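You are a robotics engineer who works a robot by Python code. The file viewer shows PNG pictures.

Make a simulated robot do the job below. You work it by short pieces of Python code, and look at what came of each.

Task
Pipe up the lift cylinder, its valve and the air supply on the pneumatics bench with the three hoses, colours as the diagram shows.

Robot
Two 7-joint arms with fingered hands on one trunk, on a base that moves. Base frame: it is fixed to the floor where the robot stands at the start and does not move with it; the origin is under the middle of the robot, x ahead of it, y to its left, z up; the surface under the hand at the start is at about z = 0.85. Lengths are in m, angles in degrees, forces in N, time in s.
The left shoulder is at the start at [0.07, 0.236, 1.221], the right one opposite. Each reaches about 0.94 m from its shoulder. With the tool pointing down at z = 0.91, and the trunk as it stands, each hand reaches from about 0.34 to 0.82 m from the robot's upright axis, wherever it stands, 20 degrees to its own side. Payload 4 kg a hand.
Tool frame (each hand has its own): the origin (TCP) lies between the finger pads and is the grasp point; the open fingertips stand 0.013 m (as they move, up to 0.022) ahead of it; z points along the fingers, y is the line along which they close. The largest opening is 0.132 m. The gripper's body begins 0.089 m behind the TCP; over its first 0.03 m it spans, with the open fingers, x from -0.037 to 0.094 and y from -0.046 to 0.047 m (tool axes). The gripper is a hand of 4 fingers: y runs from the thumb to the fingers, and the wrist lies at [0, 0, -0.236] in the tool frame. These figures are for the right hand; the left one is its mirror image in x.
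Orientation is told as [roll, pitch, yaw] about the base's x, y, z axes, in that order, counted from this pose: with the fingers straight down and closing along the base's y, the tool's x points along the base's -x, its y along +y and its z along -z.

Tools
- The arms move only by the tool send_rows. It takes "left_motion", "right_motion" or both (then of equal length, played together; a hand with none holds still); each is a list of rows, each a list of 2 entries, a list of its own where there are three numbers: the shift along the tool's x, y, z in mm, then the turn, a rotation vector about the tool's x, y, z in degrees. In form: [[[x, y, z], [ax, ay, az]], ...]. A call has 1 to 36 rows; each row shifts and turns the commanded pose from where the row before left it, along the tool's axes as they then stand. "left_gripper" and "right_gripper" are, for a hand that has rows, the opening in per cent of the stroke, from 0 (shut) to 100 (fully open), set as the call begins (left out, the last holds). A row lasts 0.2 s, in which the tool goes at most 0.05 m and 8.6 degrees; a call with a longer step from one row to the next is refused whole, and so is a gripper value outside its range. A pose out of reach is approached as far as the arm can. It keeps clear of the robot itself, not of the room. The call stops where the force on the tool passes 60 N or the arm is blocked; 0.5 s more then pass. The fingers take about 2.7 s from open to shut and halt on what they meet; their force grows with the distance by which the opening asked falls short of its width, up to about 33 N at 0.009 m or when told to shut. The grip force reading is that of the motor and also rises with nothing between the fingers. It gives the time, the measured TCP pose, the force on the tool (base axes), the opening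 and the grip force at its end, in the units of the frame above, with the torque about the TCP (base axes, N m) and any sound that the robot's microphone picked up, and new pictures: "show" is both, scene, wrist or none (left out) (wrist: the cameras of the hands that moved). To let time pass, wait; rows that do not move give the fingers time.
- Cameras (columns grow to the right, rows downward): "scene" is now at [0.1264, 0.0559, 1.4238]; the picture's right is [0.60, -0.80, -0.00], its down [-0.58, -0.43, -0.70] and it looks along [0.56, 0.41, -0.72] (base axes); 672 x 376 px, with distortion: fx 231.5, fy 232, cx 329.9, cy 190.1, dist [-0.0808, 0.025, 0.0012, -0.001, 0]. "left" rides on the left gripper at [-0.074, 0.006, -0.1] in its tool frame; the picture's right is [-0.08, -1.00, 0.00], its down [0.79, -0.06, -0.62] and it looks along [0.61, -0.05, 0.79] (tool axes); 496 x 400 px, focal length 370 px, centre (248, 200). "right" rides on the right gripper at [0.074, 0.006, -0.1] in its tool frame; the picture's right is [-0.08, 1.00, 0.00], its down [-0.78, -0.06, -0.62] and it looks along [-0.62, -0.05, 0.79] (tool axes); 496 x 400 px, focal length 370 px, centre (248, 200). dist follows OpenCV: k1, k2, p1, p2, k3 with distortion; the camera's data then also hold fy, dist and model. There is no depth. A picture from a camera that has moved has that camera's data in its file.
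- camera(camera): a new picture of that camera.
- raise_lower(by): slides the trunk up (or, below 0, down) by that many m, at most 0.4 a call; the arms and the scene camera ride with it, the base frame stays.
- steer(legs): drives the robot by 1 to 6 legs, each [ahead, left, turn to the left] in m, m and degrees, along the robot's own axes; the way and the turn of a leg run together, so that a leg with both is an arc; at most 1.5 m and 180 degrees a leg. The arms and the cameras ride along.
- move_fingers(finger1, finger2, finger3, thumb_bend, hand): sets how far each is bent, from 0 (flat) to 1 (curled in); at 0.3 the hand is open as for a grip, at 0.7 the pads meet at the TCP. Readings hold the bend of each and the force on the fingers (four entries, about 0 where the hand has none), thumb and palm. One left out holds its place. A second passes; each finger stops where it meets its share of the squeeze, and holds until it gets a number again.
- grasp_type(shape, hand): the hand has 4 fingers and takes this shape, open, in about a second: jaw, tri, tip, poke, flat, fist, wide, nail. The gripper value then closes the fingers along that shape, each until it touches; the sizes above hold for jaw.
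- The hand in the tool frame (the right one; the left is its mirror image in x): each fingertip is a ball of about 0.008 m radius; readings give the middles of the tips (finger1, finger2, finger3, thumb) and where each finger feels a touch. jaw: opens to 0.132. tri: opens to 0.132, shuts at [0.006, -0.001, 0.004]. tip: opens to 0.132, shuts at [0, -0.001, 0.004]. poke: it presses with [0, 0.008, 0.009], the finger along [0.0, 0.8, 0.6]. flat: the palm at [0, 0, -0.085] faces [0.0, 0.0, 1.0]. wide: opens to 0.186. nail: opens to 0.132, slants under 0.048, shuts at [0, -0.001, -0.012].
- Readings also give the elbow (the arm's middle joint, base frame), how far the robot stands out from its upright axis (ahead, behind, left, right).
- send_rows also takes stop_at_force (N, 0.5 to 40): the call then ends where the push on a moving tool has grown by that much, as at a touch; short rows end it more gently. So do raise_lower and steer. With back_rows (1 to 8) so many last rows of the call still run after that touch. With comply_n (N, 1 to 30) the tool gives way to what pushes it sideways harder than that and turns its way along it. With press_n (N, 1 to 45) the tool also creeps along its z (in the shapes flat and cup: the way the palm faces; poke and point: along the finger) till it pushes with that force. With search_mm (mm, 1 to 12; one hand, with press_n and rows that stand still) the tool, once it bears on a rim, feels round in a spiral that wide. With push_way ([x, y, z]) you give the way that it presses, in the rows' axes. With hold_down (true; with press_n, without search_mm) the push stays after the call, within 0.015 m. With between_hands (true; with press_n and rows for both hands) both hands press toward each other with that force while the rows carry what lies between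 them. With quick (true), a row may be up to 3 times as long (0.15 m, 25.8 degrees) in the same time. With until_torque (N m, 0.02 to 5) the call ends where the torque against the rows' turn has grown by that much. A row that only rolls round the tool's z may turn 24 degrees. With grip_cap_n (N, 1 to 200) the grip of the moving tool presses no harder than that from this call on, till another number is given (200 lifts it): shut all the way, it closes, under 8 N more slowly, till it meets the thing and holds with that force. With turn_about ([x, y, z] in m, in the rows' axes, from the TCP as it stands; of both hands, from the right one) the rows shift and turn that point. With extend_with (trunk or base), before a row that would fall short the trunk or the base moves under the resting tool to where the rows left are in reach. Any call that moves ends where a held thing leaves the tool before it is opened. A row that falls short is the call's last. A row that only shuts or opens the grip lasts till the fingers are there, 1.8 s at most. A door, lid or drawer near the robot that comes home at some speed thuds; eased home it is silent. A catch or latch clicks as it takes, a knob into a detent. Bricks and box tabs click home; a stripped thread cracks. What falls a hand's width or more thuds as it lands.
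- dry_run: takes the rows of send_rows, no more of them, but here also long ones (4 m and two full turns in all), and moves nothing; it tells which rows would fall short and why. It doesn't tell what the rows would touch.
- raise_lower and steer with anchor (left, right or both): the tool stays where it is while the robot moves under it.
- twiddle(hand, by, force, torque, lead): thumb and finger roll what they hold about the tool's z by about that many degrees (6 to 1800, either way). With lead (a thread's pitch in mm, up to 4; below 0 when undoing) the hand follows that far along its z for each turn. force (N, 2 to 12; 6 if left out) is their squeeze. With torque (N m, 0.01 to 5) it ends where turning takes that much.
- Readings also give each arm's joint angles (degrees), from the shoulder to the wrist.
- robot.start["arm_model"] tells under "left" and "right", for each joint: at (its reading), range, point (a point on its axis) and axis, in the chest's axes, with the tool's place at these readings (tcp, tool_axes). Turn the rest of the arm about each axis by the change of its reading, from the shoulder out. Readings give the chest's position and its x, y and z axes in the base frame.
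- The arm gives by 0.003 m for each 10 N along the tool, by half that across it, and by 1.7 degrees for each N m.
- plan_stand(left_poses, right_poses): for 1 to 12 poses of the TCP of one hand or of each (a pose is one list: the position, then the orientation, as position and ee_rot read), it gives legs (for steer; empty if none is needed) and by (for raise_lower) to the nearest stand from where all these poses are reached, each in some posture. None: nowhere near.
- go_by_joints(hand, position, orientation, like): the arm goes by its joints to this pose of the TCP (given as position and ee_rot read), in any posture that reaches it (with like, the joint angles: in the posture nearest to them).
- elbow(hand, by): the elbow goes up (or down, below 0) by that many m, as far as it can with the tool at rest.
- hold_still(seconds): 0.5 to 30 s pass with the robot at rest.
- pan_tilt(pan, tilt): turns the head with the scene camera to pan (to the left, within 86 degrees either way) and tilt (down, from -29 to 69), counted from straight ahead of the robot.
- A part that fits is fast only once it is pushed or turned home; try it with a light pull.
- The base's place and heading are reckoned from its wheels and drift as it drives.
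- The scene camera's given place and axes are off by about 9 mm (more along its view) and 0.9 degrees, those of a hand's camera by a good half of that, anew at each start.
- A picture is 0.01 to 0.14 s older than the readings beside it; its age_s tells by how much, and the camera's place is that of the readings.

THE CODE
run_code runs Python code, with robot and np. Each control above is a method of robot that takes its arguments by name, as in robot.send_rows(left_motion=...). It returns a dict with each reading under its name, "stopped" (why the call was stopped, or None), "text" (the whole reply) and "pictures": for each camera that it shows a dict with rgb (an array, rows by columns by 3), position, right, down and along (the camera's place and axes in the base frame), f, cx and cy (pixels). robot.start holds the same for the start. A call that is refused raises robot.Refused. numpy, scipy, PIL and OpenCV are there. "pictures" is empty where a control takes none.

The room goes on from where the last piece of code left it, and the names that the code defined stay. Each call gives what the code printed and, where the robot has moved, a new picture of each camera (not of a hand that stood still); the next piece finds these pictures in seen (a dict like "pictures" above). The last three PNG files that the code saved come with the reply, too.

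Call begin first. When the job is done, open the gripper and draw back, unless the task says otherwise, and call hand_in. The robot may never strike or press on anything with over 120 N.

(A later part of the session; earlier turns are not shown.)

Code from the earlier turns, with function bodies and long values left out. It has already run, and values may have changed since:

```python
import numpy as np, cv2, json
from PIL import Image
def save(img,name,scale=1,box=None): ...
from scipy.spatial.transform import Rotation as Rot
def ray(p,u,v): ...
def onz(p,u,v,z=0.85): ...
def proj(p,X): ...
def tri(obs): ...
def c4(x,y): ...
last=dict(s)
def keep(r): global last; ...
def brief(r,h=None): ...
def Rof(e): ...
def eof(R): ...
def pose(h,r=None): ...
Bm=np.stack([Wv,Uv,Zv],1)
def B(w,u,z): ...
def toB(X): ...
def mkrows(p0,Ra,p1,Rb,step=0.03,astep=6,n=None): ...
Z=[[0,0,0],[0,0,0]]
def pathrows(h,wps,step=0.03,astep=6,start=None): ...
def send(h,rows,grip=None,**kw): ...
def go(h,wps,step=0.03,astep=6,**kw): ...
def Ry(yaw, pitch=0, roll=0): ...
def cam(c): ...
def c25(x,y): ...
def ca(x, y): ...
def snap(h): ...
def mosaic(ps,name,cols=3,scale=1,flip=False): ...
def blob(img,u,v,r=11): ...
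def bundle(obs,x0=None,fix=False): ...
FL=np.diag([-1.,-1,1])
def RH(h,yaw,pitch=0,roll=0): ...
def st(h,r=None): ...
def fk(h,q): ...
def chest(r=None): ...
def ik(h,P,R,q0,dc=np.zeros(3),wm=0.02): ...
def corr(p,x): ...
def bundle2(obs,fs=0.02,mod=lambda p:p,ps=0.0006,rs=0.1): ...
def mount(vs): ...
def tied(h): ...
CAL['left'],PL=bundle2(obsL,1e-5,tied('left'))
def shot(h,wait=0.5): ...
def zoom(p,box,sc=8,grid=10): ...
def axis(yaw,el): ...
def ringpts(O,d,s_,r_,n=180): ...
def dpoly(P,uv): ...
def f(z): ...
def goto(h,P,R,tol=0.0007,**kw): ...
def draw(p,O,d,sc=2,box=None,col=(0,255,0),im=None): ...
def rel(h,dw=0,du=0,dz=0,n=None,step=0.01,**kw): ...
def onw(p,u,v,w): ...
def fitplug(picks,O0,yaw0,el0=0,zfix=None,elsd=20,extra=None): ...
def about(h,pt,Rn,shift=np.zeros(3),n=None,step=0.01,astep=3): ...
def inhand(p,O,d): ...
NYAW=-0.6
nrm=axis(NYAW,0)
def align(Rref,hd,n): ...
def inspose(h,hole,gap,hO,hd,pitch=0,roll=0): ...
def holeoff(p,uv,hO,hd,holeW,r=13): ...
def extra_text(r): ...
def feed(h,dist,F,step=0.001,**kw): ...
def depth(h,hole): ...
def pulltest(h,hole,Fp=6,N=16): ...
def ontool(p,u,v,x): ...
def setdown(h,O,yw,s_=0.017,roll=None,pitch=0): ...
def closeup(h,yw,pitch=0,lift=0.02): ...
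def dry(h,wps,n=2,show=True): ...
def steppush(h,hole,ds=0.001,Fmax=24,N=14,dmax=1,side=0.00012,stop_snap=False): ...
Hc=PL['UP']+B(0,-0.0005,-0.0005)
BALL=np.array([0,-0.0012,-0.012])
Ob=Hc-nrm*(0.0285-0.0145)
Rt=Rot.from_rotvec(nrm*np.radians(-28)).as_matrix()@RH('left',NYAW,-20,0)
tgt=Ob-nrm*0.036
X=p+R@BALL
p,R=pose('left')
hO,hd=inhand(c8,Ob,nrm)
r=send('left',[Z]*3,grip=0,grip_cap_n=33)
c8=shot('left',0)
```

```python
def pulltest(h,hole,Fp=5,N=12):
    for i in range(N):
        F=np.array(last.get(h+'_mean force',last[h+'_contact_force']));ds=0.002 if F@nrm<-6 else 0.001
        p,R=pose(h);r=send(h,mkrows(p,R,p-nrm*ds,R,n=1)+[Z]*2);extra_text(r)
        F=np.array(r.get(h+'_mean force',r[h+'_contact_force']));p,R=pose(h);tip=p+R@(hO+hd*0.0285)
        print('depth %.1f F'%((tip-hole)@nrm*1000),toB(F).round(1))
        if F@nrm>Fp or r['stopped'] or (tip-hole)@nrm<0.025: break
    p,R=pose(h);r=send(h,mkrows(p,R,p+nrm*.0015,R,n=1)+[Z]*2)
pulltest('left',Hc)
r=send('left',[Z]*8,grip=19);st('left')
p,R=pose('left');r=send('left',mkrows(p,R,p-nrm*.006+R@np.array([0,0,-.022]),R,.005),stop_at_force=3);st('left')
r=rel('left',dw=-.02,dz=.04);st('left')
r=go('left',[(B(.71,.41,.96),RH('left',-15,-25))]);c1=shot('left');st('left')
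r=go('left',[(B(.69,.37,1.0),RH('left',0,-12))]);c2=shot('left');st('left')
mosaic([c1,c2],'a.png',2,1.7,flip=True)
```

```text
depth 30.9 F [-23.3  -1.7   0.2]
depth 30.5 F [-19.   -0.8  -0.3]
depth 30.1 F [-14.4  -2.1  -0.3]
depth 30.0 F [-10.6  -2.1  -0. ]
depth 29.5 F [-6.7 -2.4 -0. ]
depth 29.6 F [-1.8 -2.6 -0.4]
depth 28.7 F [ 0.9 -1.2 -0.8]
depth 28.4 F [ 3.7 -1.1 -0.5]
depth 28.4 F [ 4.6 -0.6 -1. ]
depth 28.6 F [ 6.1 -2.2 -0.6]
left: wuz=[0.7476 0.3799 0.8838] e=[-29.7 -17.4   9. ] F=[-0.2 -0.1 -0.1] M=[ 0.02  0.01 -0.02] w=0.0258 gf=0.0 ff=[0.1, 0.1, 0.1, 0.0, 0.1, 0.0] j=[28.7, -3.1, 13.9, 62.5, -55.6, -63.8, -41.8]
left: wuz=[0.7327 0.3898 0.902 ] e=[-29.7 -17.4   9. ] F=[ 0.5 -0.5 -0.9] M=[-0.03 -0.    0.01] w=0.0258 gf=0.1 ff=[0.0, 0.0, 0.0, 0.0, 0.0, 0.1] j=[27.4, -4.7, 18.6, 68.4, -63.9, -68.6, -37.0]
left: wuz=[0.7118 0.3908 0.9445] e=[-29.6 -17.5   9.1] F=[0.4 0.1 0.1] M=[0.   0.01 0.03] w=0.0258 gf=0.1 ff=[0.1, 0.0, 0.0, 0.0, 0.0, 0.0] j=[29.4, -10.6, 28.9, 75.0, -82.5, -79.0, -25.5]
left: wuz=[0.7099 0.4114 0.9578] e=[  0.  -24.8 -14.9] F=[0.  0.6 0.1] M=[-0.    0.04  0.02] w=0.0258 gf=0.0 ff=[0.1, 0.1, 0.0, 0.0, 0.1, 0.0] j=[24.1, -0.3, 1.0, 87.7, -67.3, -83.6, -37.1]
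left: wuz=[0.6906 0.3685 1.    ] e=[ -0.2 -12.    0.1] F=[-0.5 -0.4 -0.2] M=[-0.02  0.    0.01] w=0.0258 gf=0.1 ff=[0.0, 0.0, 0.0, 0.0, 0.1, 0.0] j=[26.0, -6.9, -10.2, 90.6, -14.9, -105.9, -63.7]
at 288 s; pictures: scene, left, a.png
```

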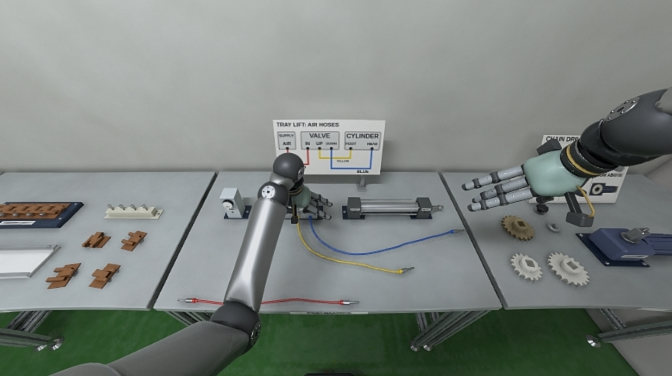

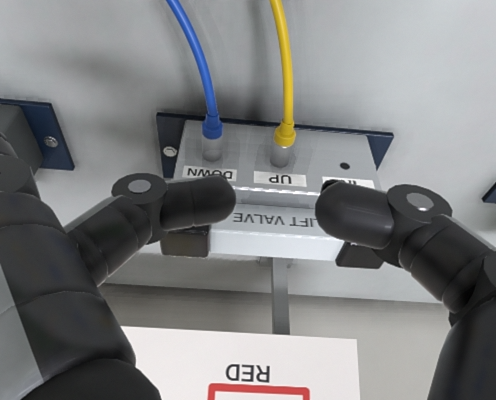

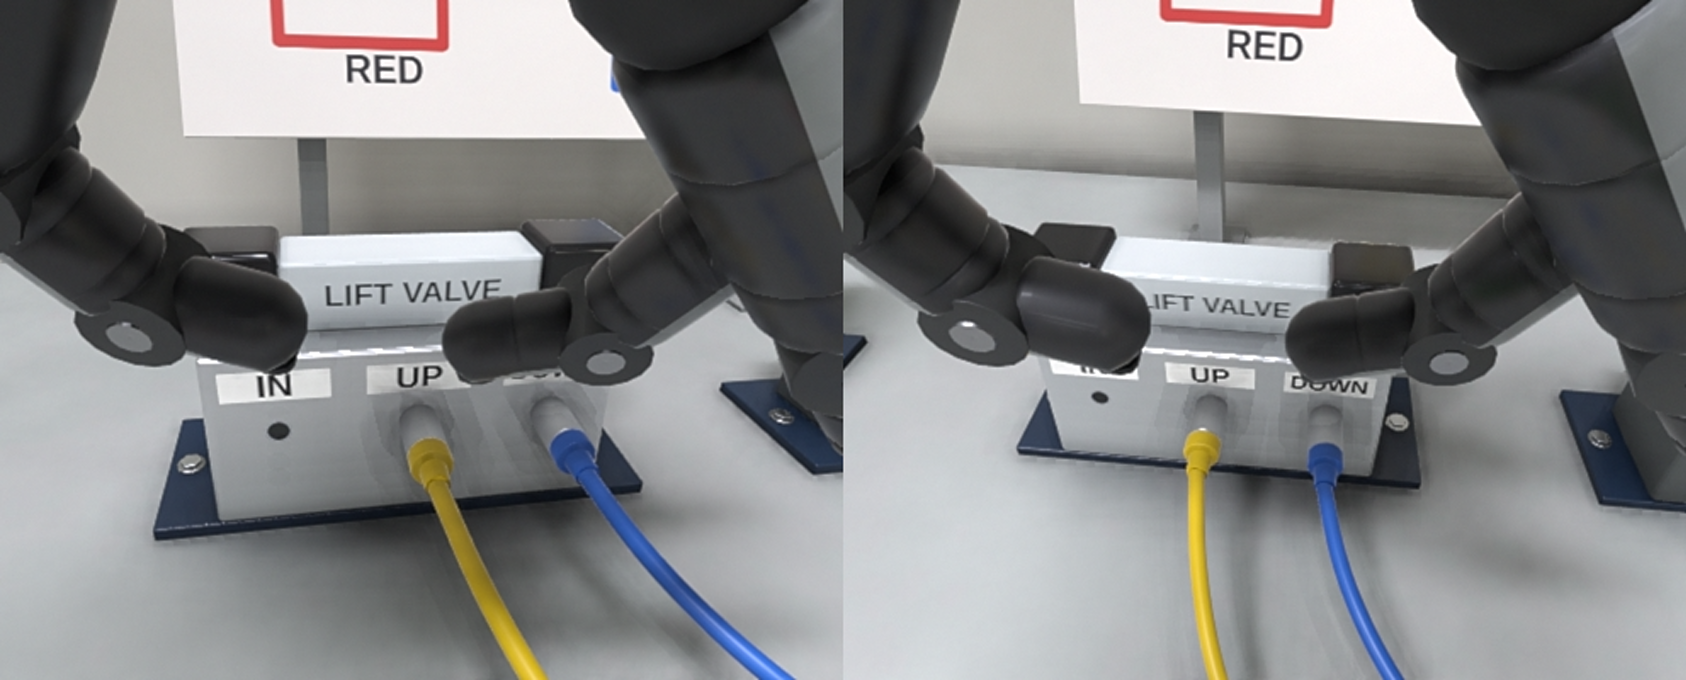

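```python
S=seen['scene']
for uv in [(452,231),(465,231),(403,271),(415,268)]: print(uv,toB(onz(S,*uv,.857)))
r=go('left',[(B(.66,.45,1.0),RH('left',0,-12))]);st('left')
r=keep(robot.pan_tilt(pan=-55,tilt=62));save(r['pictures']['scene']['rgb'],'a.png',2)
r=keep(robot.pan_tilt(pan=0,tilt=68));save(r['pictures']['scene']['rgb'],'b.png',2)
print(r['stands out'])
```

```text
(452, 231) [ 0.7188 -0.2095  0.857 ]
(465, 231) [ 0.7176 -0.2623  0.857 ]
(403, 271) [0.5603 0.0209 0.857 ]
(415, 268) [ 0.5701 -0.023   0.857 ]
left: wuz=[0.6605 0.451  0.9993] e=[  0.2 -12.2   0. ] F=[-0.2 -0.4 -0.1] M=[0.   0.   0.04] w=0.0258 gf=0.0 ff=[0.1, 0.1, 0.0, 0.0, 0.1, 0.0] j=[19.7, -4.4, -1.6, 100.7, -13.4, -108.6, -74.9]
[0.622, 0.288, 0.295, 0.647]
at 292 s; pictures: scene, left, a.png, b.png
```

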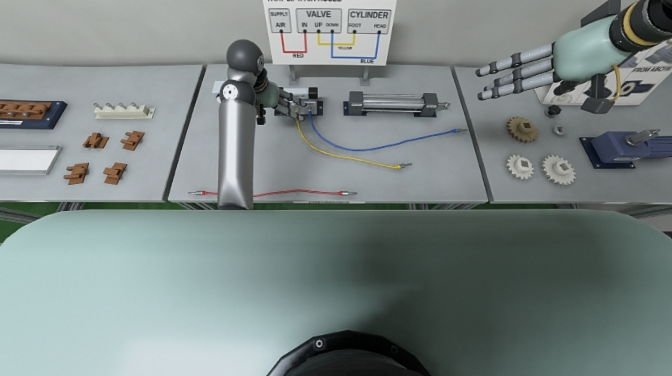

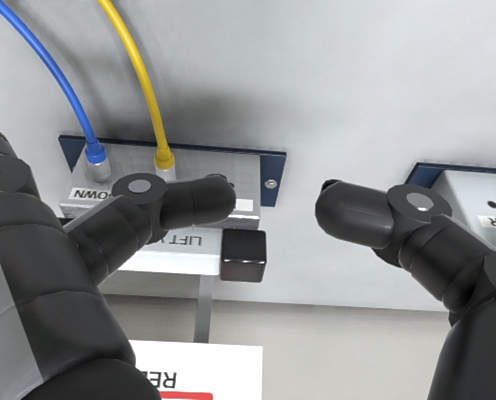

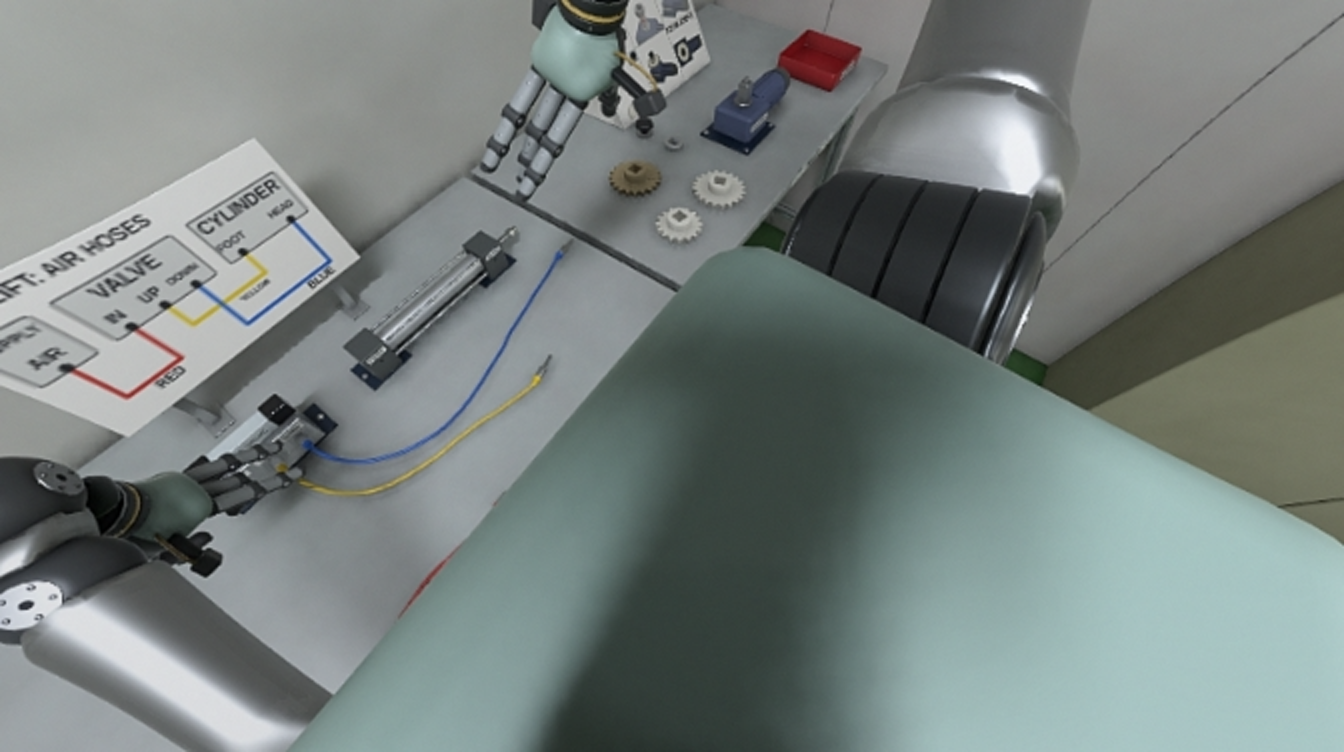

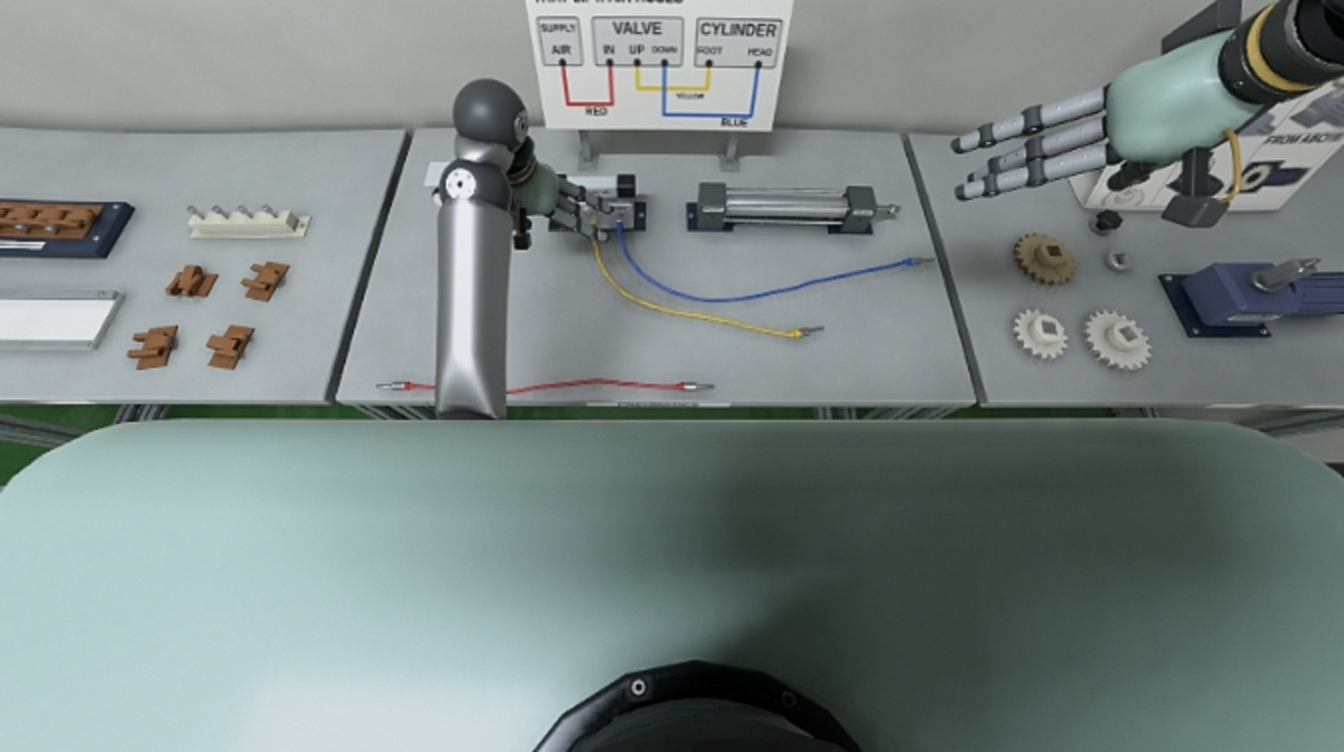

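```python
r=keep(robot.pan_tilt(pan=-85,tilt=35));Sx=r['pictures']['scene'];save(Sx['rgb'],'a.png',2)
```

```text
at 294 s; pictures: scene, a.png
```

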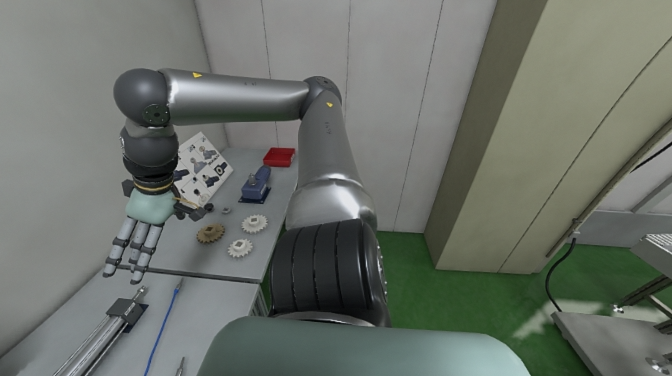

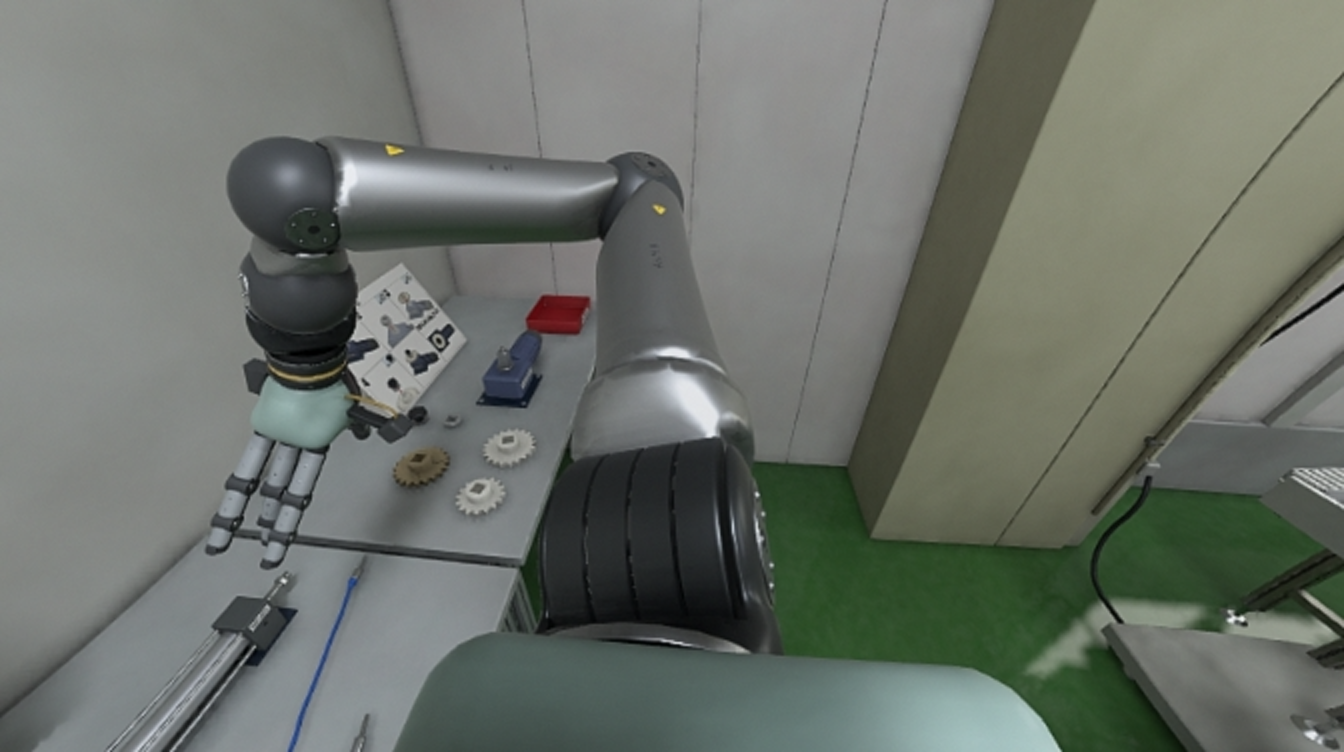

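```python
for uv in [(436,269),(424,233),(380,231),(552,314)]: print(uv,toB(onz(Sx,*uv,0)))
r=keep(robot.pan_tilt(pan=10,tilt=47))
r=keep(robot.steer(legs=[[0.02,-0.52,0]]));print(r['stopped'],r['robot x, y, heading']);st('left');st('right')
print(toB([*r['robot x, y, heading'][:2],0]))
c1=shot('left');save(c1['rgb'],'a.png',2)
```

```text
(436, 269) [-0.6549 -1.0544  0.    ]
(424, 233) [-0.6528 -1.4687  0.    ]
(380, 231) [-0.2245 -1.4636  0.    ]
(552, 314) [-1.3977 -0.7185  0.    ]
None [0.1426, -0.2189, 12.5]
left: wuz=[ 0.6815 -0.0701  0.9988] e=[  0.1 -12.2  -0.4] F=[ 0.3 -0.6  0. ] M=[0.02 0.04 0.01] w=0.0258 gf=0.1 ff=[0.1, 0.1, 0.1, 0.1, 0.1, 0.1] j=[19.7, -4.3, -1.7, 100.7, -13.4, -108.7, -74.8]
right: wuz=[ 0.5363 -0.6375  1.2491] e=[  0.1 -20.   -0.2] F=[0.1 0.6 0.3] M=[ 0.02 -0.    0.01] w=0.1321 gf=0.1 ff=[0.0, 0.0, 0.0, 0.0, 0.0, 0.0] j=[163.2, 74.9, -140.1, 129.1, -83.6, 10.5, 48.7]
[ 0.0888 -0.2457  0.    ]
at 300 s; pictures: scene, right, left, a.png
```

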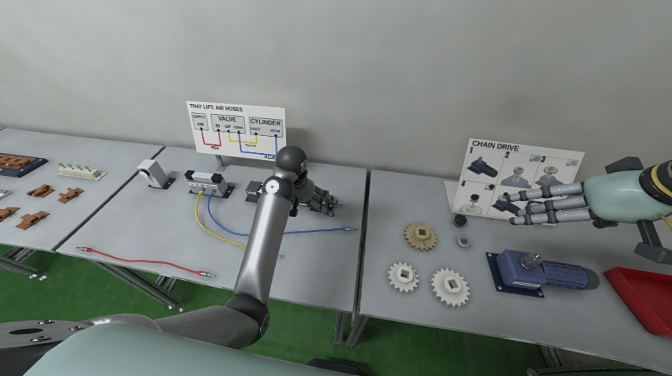

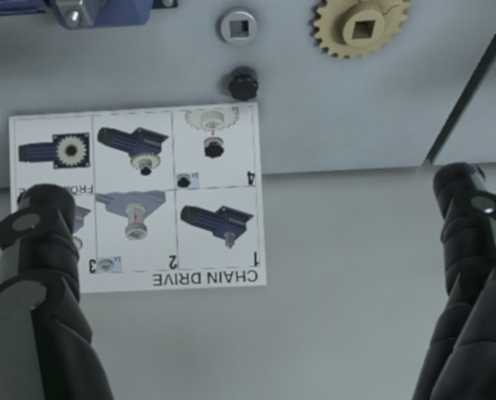

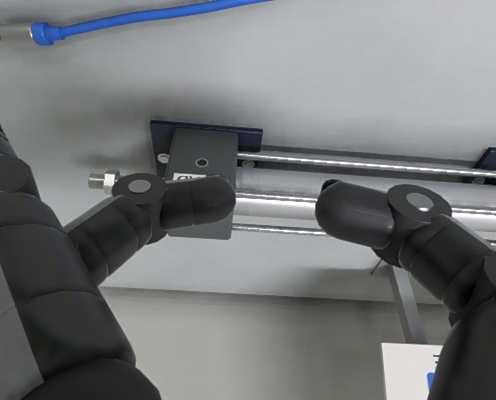

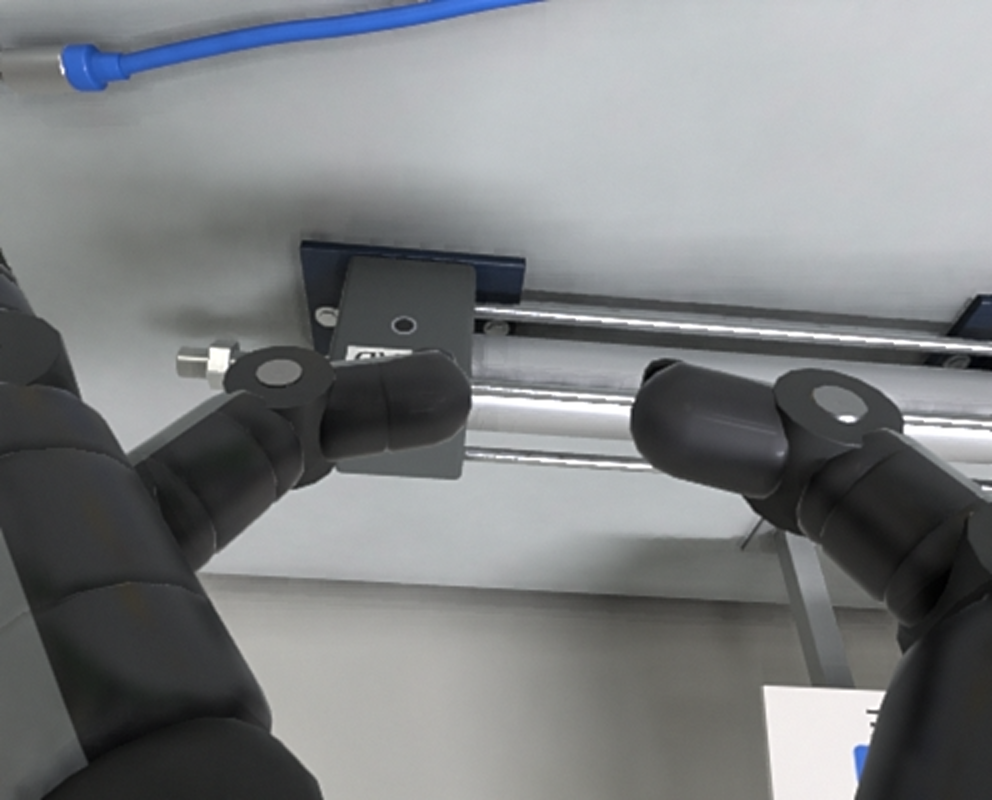

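```python
print(toB(onw(c1,202,162,.775)))
vH=[c1]
r=send('left',[Z]*6,grip=70)
plan=[((.72,-.105,.93),(0,-25,0)),((.73,-.14,.94),(35,-25,0)),((.73,-.07,.94),(-35,-25,0)),((.72,.19,.93),(0,-25,0)),((.73,.155,.94),(35,-25,0)),((.72,.21,.95),(-20,-25,0)),((.72,.19,1.0),(0,-8,0))]
if dry('left',[(B(*p_),RH('left',*e)) for p_,e in plan],3):
    for p_,e in plan:
        r=go('left',[(B(*p_),RH('left',*e))]);vH.append(shot('left',.6));st('left')
    mosaic(vH,'a.png')
```

```text
[ 0.775  -0.1085  0.8941]
every row is in reach
left: wuz=[ 0.7183 -0.1051  0.9292] e=[ -0.1 -25.1   0. ] F=[-0.2  0.7 -0.3] M=[-0.02 -0.01  0.  ] w=0.0892 gf=0.1 ff=[0.0, 0.0, 0.0, 0.0, 0.0, 0.0] j=[15.3, 3.9, -14.2, 94.4, -11.2, -83.7, -63.7]
left: wuz=[ 0.7309 -0.1395  0.9417] e=[  0.5 -25.1  34.6] F=[ 0.1 -0.8  0.9] M=[-0.01  0.02 -0.01] w=0.0892 gf=0.1 ff=[0.1, 0.0, 0.0, 0.0, 0.0, 0.0] j=[30.7, 7.6, -40.6, 82.9, 11.5, -94.7, -30.2]
left: wuz=[ 0.7317 -0.0705  0.9421] e=[  0.1 -25.2 -34.8] F=[-0.1 -0.1  0. ] M=[0.02 0.01 0.03] w=0.0891 gf=0.1 ff=[0.0, 0.0, 0.0, 0.0, 0.0, 0.0] j=[24.9, -9.9, 24.4, 84.3, -62.9, -87.5, -82.4]
left: wuz=[0.7196 0.1934 0.9253] e=[ -0.4 -25.    0. ] F=[ 0.2  0.4 -0.1] M=[ 0.01 -0.02  0.  ] w=0.0891 gf=0.1 ff=[0.0, 0.1, 0.0, 0.1, 0.0, 0.1] j=[22.6, 8.2, 34.8, 80.7, -51.4, -79.5, -73.3]
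left: wuz=[0.7299 0.1536 0.9398] e=[  0.1 -24.9  35.2] F=[ 0.5 -0.   0.6] M=[ 0.02 -0.01  0.  ] w=0.0891 gf=0.1 ff=[0.0, 0.0, 0.0, 0.1, 0.1, 0.0] j=[18.4, 15.5, 5.0, 87.8, -18.5, -85.5, -42.7]
left: wuz=[0.7197 0.2085 0.9516] e=[  0.2 -25.1 -20.3] F=[ 0.4 -0.6  0.3] M=[ 0.01 -0.01  0.01] w=0.0891 gf=0.1 ff=[0.0, 0.0, 0.0, 0.0, 0.1, 0.1] j=[34.8, 6.0, 53.1, 72.5, -66.8, -90.1, -93.9]
left: wuz=[0.72   0.189  0.9991] e=[ 0.1 -7.9 -0. ] F=[ 1.5 -0.5 -0.4] M=[-0.03 -0.02  0.  ] w=0.0891 gf=0.1 ff=[0.0, 0.0, 0.1, 0.0, 0.0, 0.0] j=[39.5, 5.9, 38.5, 73.4, -52.1, -109.0, -75.2]
at 321 s; pictures: scene, left, a.png
```

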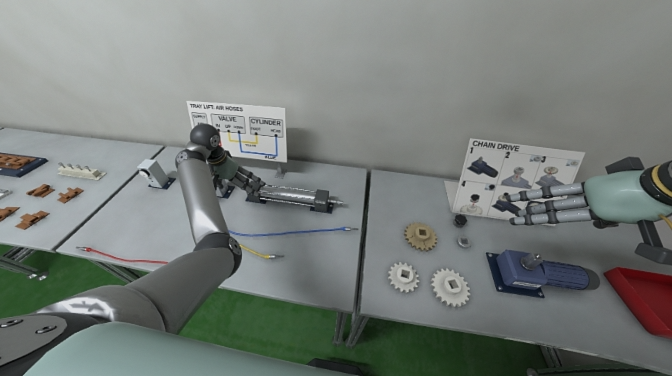

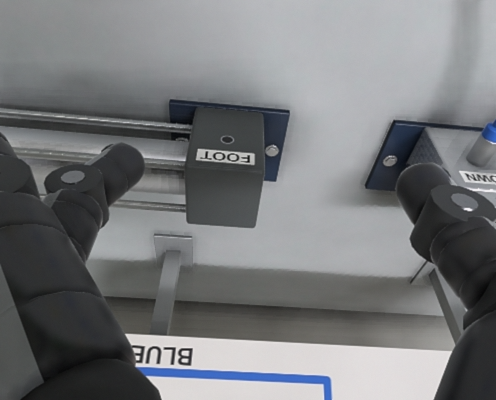

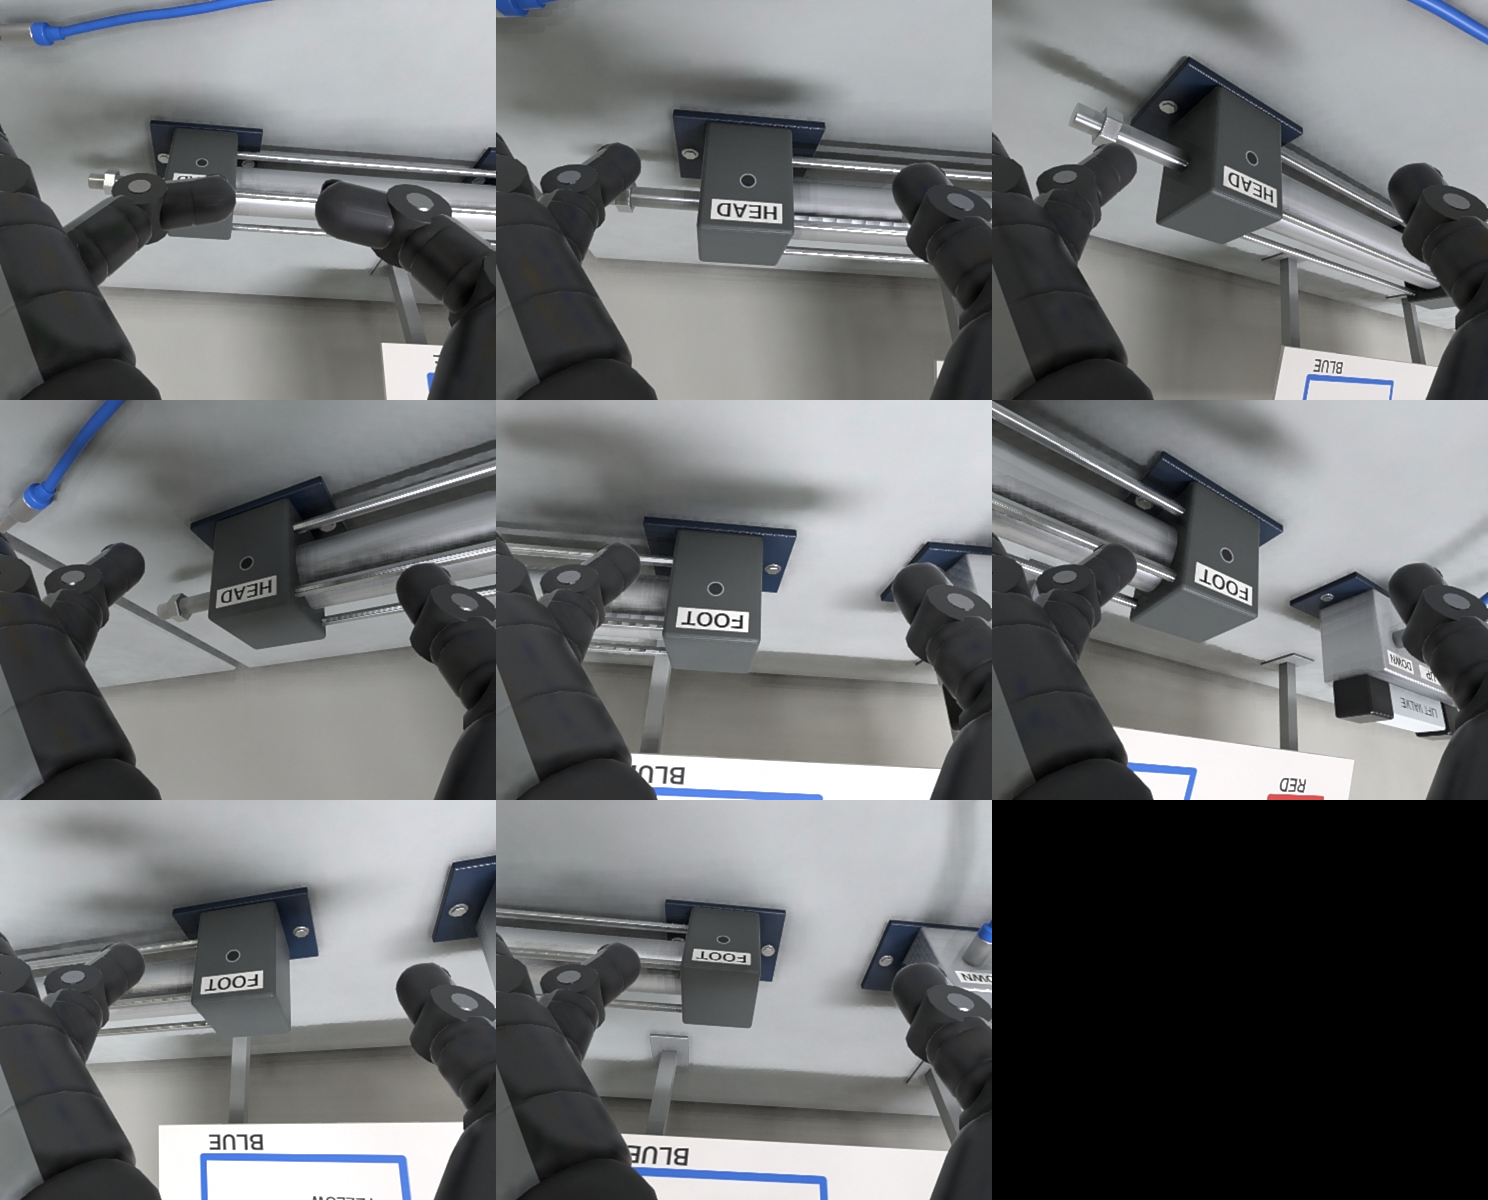

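```python
gs=[(202,162),(748,181),(1252,158),(246,563),(715,589),(1226,555),(233,956),(723,940)]
ob=[]
for p,(u,v) in zip(vH,gs):
    b=blob(p['rgb'],u%496,v%400,11);print(np.round(b,1),end=' ');ob.append((p,b[0],b[1]))
HEAD,e=tri(ob[:4]);print('\nHEAD',toB(HEAD),e)
FOOT,e=tri(ob[4:]);print('FOOT',toB(FOOT),e)
dd=toB(FOOT-HEAD);print('normal yaw',-np.degrees(np.arctan2(dd[0],dd[1])))
print('blue plug',toB(onz(c1,42,34,.858)),toB(onz(c1,2,33,.858)))
r=keep(robot.raise_lower(by=0.04))
wps=[(B(.69,0,1.0),RH('left',-30,-5)),(B(.70,-.19,.95),RH('left',-90,0)),(B(.70,-.19,.90),RH('left',-90,0))]
ok=dry('left',wps+[(B(.70,-.19,.846),RH('left',-90,0,-4))],4)
```

```text
[201.5 162.1   6.6] [251.5 180.3  11.2] [259.5 157.9   9. ] [246.2 162.7   9.7] [219.2 188.4  11.3] [234.5 154.7   9.6] [232.5 155.4   9.3] [226.8 139.2   6.7] 
HEAD [ 0.7743 -0.1087  0.896 ] [[0.0, 1.0], [-0.0, 0.5], [-0.2, 0.7], [-1.0, -2.4]]
FOOT [0.7786 0.1716 0.8953] [[-2.1, -1.5], [-0.5, 1.3], [-0.1, 0.3], [1.8, -0.2]]
normal yaw -0.8876425951533492
blue plug [ 0.7064 -0.2109  0.858 ] [ 0.7077 -0.236   0.858 ]
every row is in reach
at 322 s; pictures: scene, right, left
```

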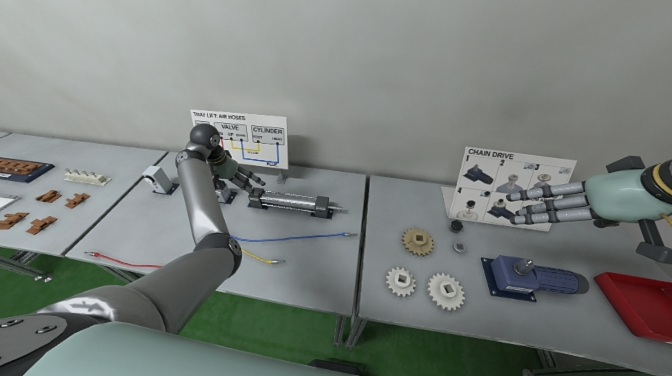

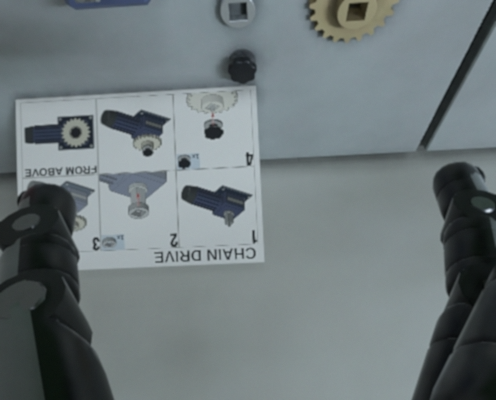

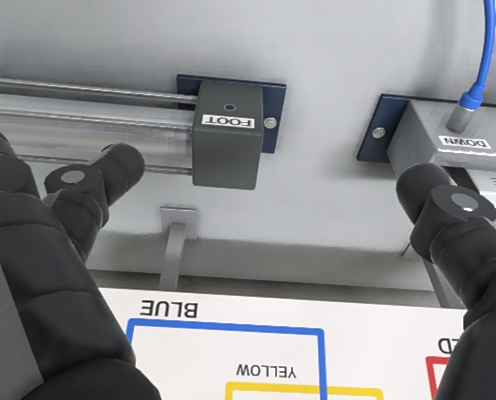

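```python
NYAW=-0.8;nrm=axis(NYAW,0)
wps=[(B(.69,0,1.0),RH('left',-30,-5)),(B(.706,-.215,.96),RH('left',-88,0))]
r=go('left',wps,grip=18);r=send('left',[Z]*3);st('left')
r=go('left',[(B(.706,-.215,.90),RH('left',-88,0))],step=.015);st('left');a=shot('left')
Image.fromarray(zoom(a,(220,50,340,230),6)).save('a.png')
```

```text
left: wuz=[ 0.707  -0.2158  0.9599] e=[  0.   -0.2 -88. ] F=[0.6 0.2 0.4] M=[ 0.02  0.01 -0.01] w=0.0231 gf=0.0 ff=[0.1, 0.0, 0.0, 0.1, 0.0, 0.1] j=[39.3, -12.6, -1.6, 55.0, -59.7, -99.8, -108.8]
left: wuz=[ 0.7056 -0.214   0.9001] e=[ -0.1   0.2 -88.1] F=[-0.6 -0.2 -0.4] M=[-0.01 -0.03 -0.02] w=0.0231 gf=0.0 ff=[0.1, 0.0, 0.0, 0.1, 0.0, 0.0] j=[40.4, -7.2, -14.0, 46.5, -52.7, -85.4, -109.4]
at 329 s; pictures: scene, left, a.png
```

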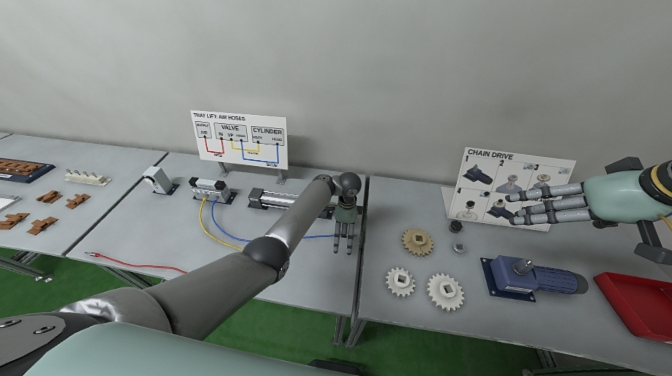

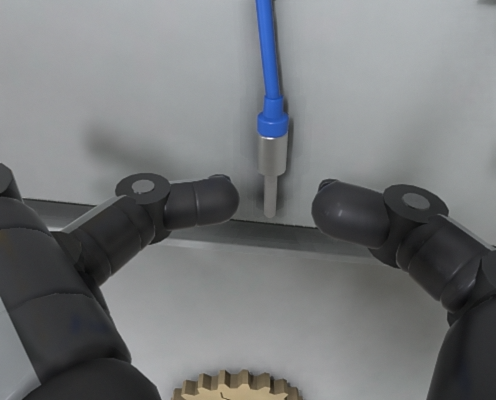

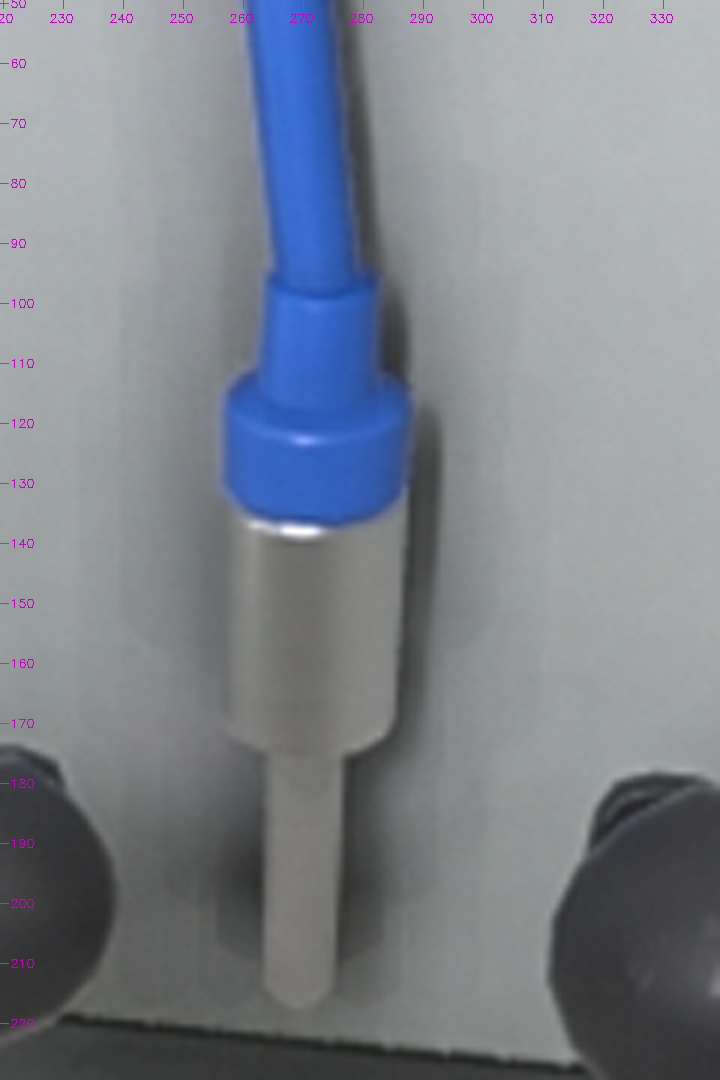

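```python
pk=dict(tp=[(263.3,212),(275.3,212),(269,217.5)],bf=[(257,168),(285.5,168.5),(271,175.7)],cf=[(256.7,129),(288,129),(272,136.7)],cr=[(256.7,117),(288.3,117),(272,123),(261,112),(285,112)])
O,d,yw,el=fitplug([(a,pk)],onz(a,271,168,.858),-85,0,zfix=.8578,elsd=1)
c2=setdown('left',O,yw,0.0155,roll=-0.5)
Image.fromarray(draw(c2,O,d,3,(140,60,496,320))).save('a.png')
```

```text
plug [ 0.7104 -0.2337  0.8582] yaw -83.0 el 0.0 rms 0.64 sd [0.2 0.4 0.7 0.2 0.5]
left: wuz=[ 0.7071 -0.2182  0.8601] e=[ -0.5  -0.1 -83. ] F=[0.4 0.1 0.5] M=[-0.03  0.02  0.01] w=0.0231 gf=0.1 ff=[0.0, 0.1, 0.1, 0.0, 0.1, 0.0] j=[42.4, -6.7, -20.7, 37.5, -42.8, -76.2, -110.5]
STOP stopped in row 12 (left hand): the force on the tool changed by as much as was asked; the commanded pose now lies on the row's line, as far along as the tool got
left: wuz=[ 0.7083 -0.2198  0.8471] e=[ -0.4   0.  -83. ] F=[-0.8  0.4  3. ] M=[-0.04 -0.04 -0.01] w=0.0241 gf=0.1 ff=[0.0, 1.3, 0.0, 0.0, 2.2, 0.0] j=[43.8, -7.1, -22.9, 32.9, -39.4, -72.5, -112.7]
[None, [-0.0004, 0.0164, -0.0026], None, [-0.0003, -0.0206, -0.0029]]
at 334 s; pictures: scene, left, a.png
```

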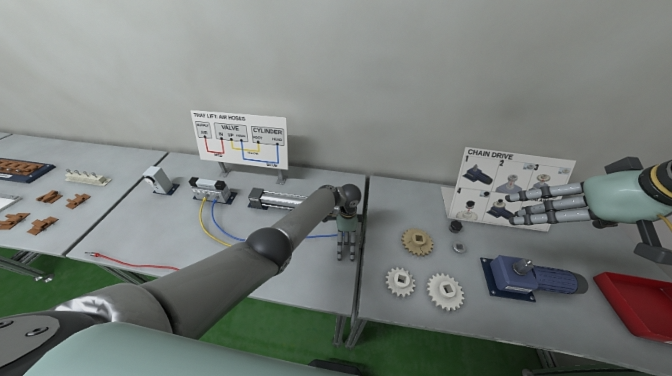

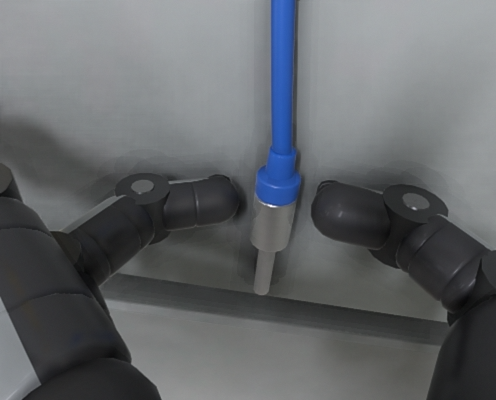

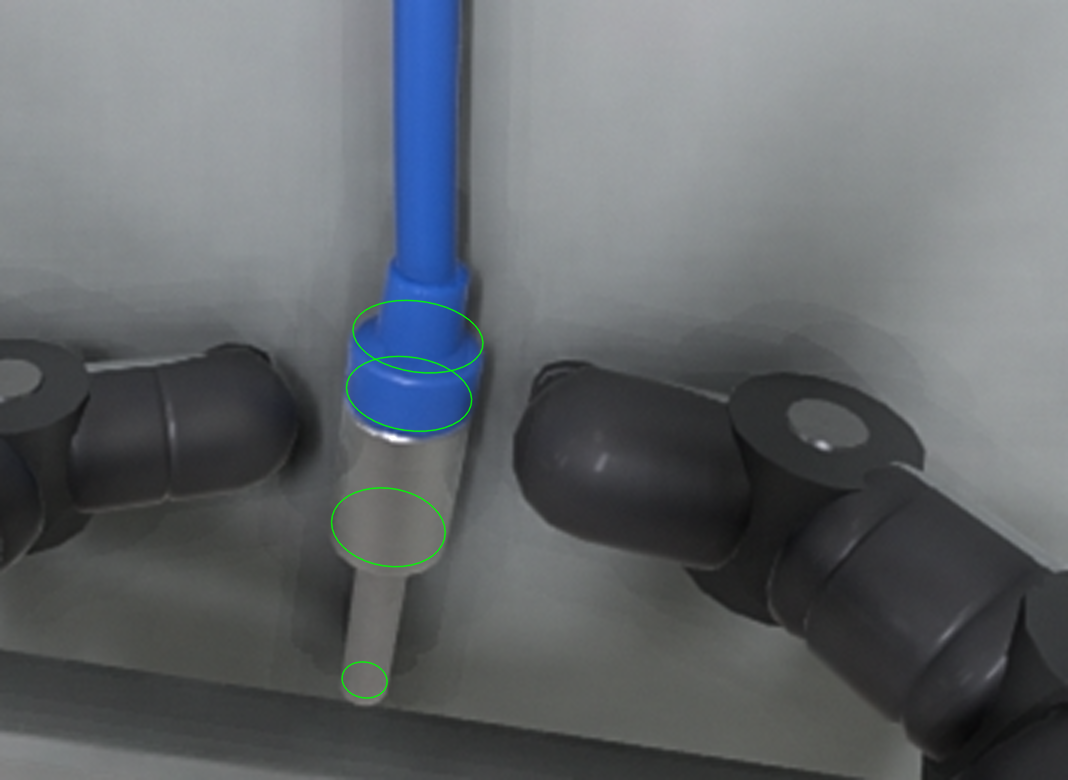

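```python
c5=closeup('left',yw)
Image.fromarray(zoom(c5,(210,130,350,320),6)).save('a.png')
```

```text
left: wuz=[ 0.708  -0.2199  0.8478] e=[ -0.7   0.1 -82.9] F=[-0.7  1.   2.5] M=[ 0.   -0.04  0.01] w=0.0248 gf=0.0 ff=[0.0, 0.1, 0.0, 0.0, 2.4, 0.0] j=[44.1, -7.2, -22.6, 32.3, -39.5, -72.7, -112.8]
left: wuz=[ 0.7064 -0.2183  0.8488] e=[ -1.6   0.1 -82.9] F=[-1.5 -0.3  3.5] M=[-0.05  0.37  0.03] w=0.0101 gf=5.2 ff=[2.0, 3.6, 2.0, 0.0, 3.8, 0.0] j=[44.6, -7.5, -21.8, 31.3, -39.8, -73.0, -113.1]
left: wuz=[ 0.7086 -0.2188  0.8472] e=[ -3.3   0.2 -83. ] F=[-2.  -0.1  3.4] M=[-0.05  0.18 -0.01] w=0.0102 gf=5.0 ff=[1.1, 4.0, 1.3, 0.0, 4.8, 0.1] j=[47.6, -8.8, -20.7, 25.0, -37.4, -71.9, -116.3]
left: wuz=[ 0.7065 -0.2196  0.8481] e=[ -3.7   0.2 -82.8] F=[-1.8 -0.1  4.2] M=[-0.05  0.37 -0.02] w=0.0076 gf=12.0 ff=[1.6, 10.4, 2.9, 0.1, 10.3, 0.0] j=[47.8, -8.9, -20.2, 24.7, -37.6, -72.1, -116.5]
[[-0.0232, 0.0915, -0.003], [-0.0001, 0.0109, -0.0107], [0.0225, 0.0909, -0.0022], [-0.0002, -0.0153, -0.0125]] [[-0.0226, 0.09, 0.0038], [-0.0004, 0.0065, -0.0108], [0.0236, 0.0898, 0.0037], [-0.0005, -0.0077, -0.0102]]
left: wuz=[ 0.707  -0.2183  0.8656] e=[ -3.3   0.3 -82.9] F=[ 0.1 -0.2  0. ] M=[-0.03  0.01 -0.02] w=0.007 gf=25.0 ff=[0.1, 22.1, 0.0, 0.1, 21.9, 0.1] j=[46.0, -8.0, -18.6, 31.3, -43.5, -76.5, -111.4]
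[[-0.0228, 0.0763, 0.002], [0.0002, 0.0101, -0.0114], [0.0229, 0.0853, 0.001], [0.0008, -0.0137, -0.0129]] [None, [-0.0002, 0.0048, -0.011], None, [0.0005, -0.0072, -0.0108]]
at 345 s; pictures: scene, left, a.png
```

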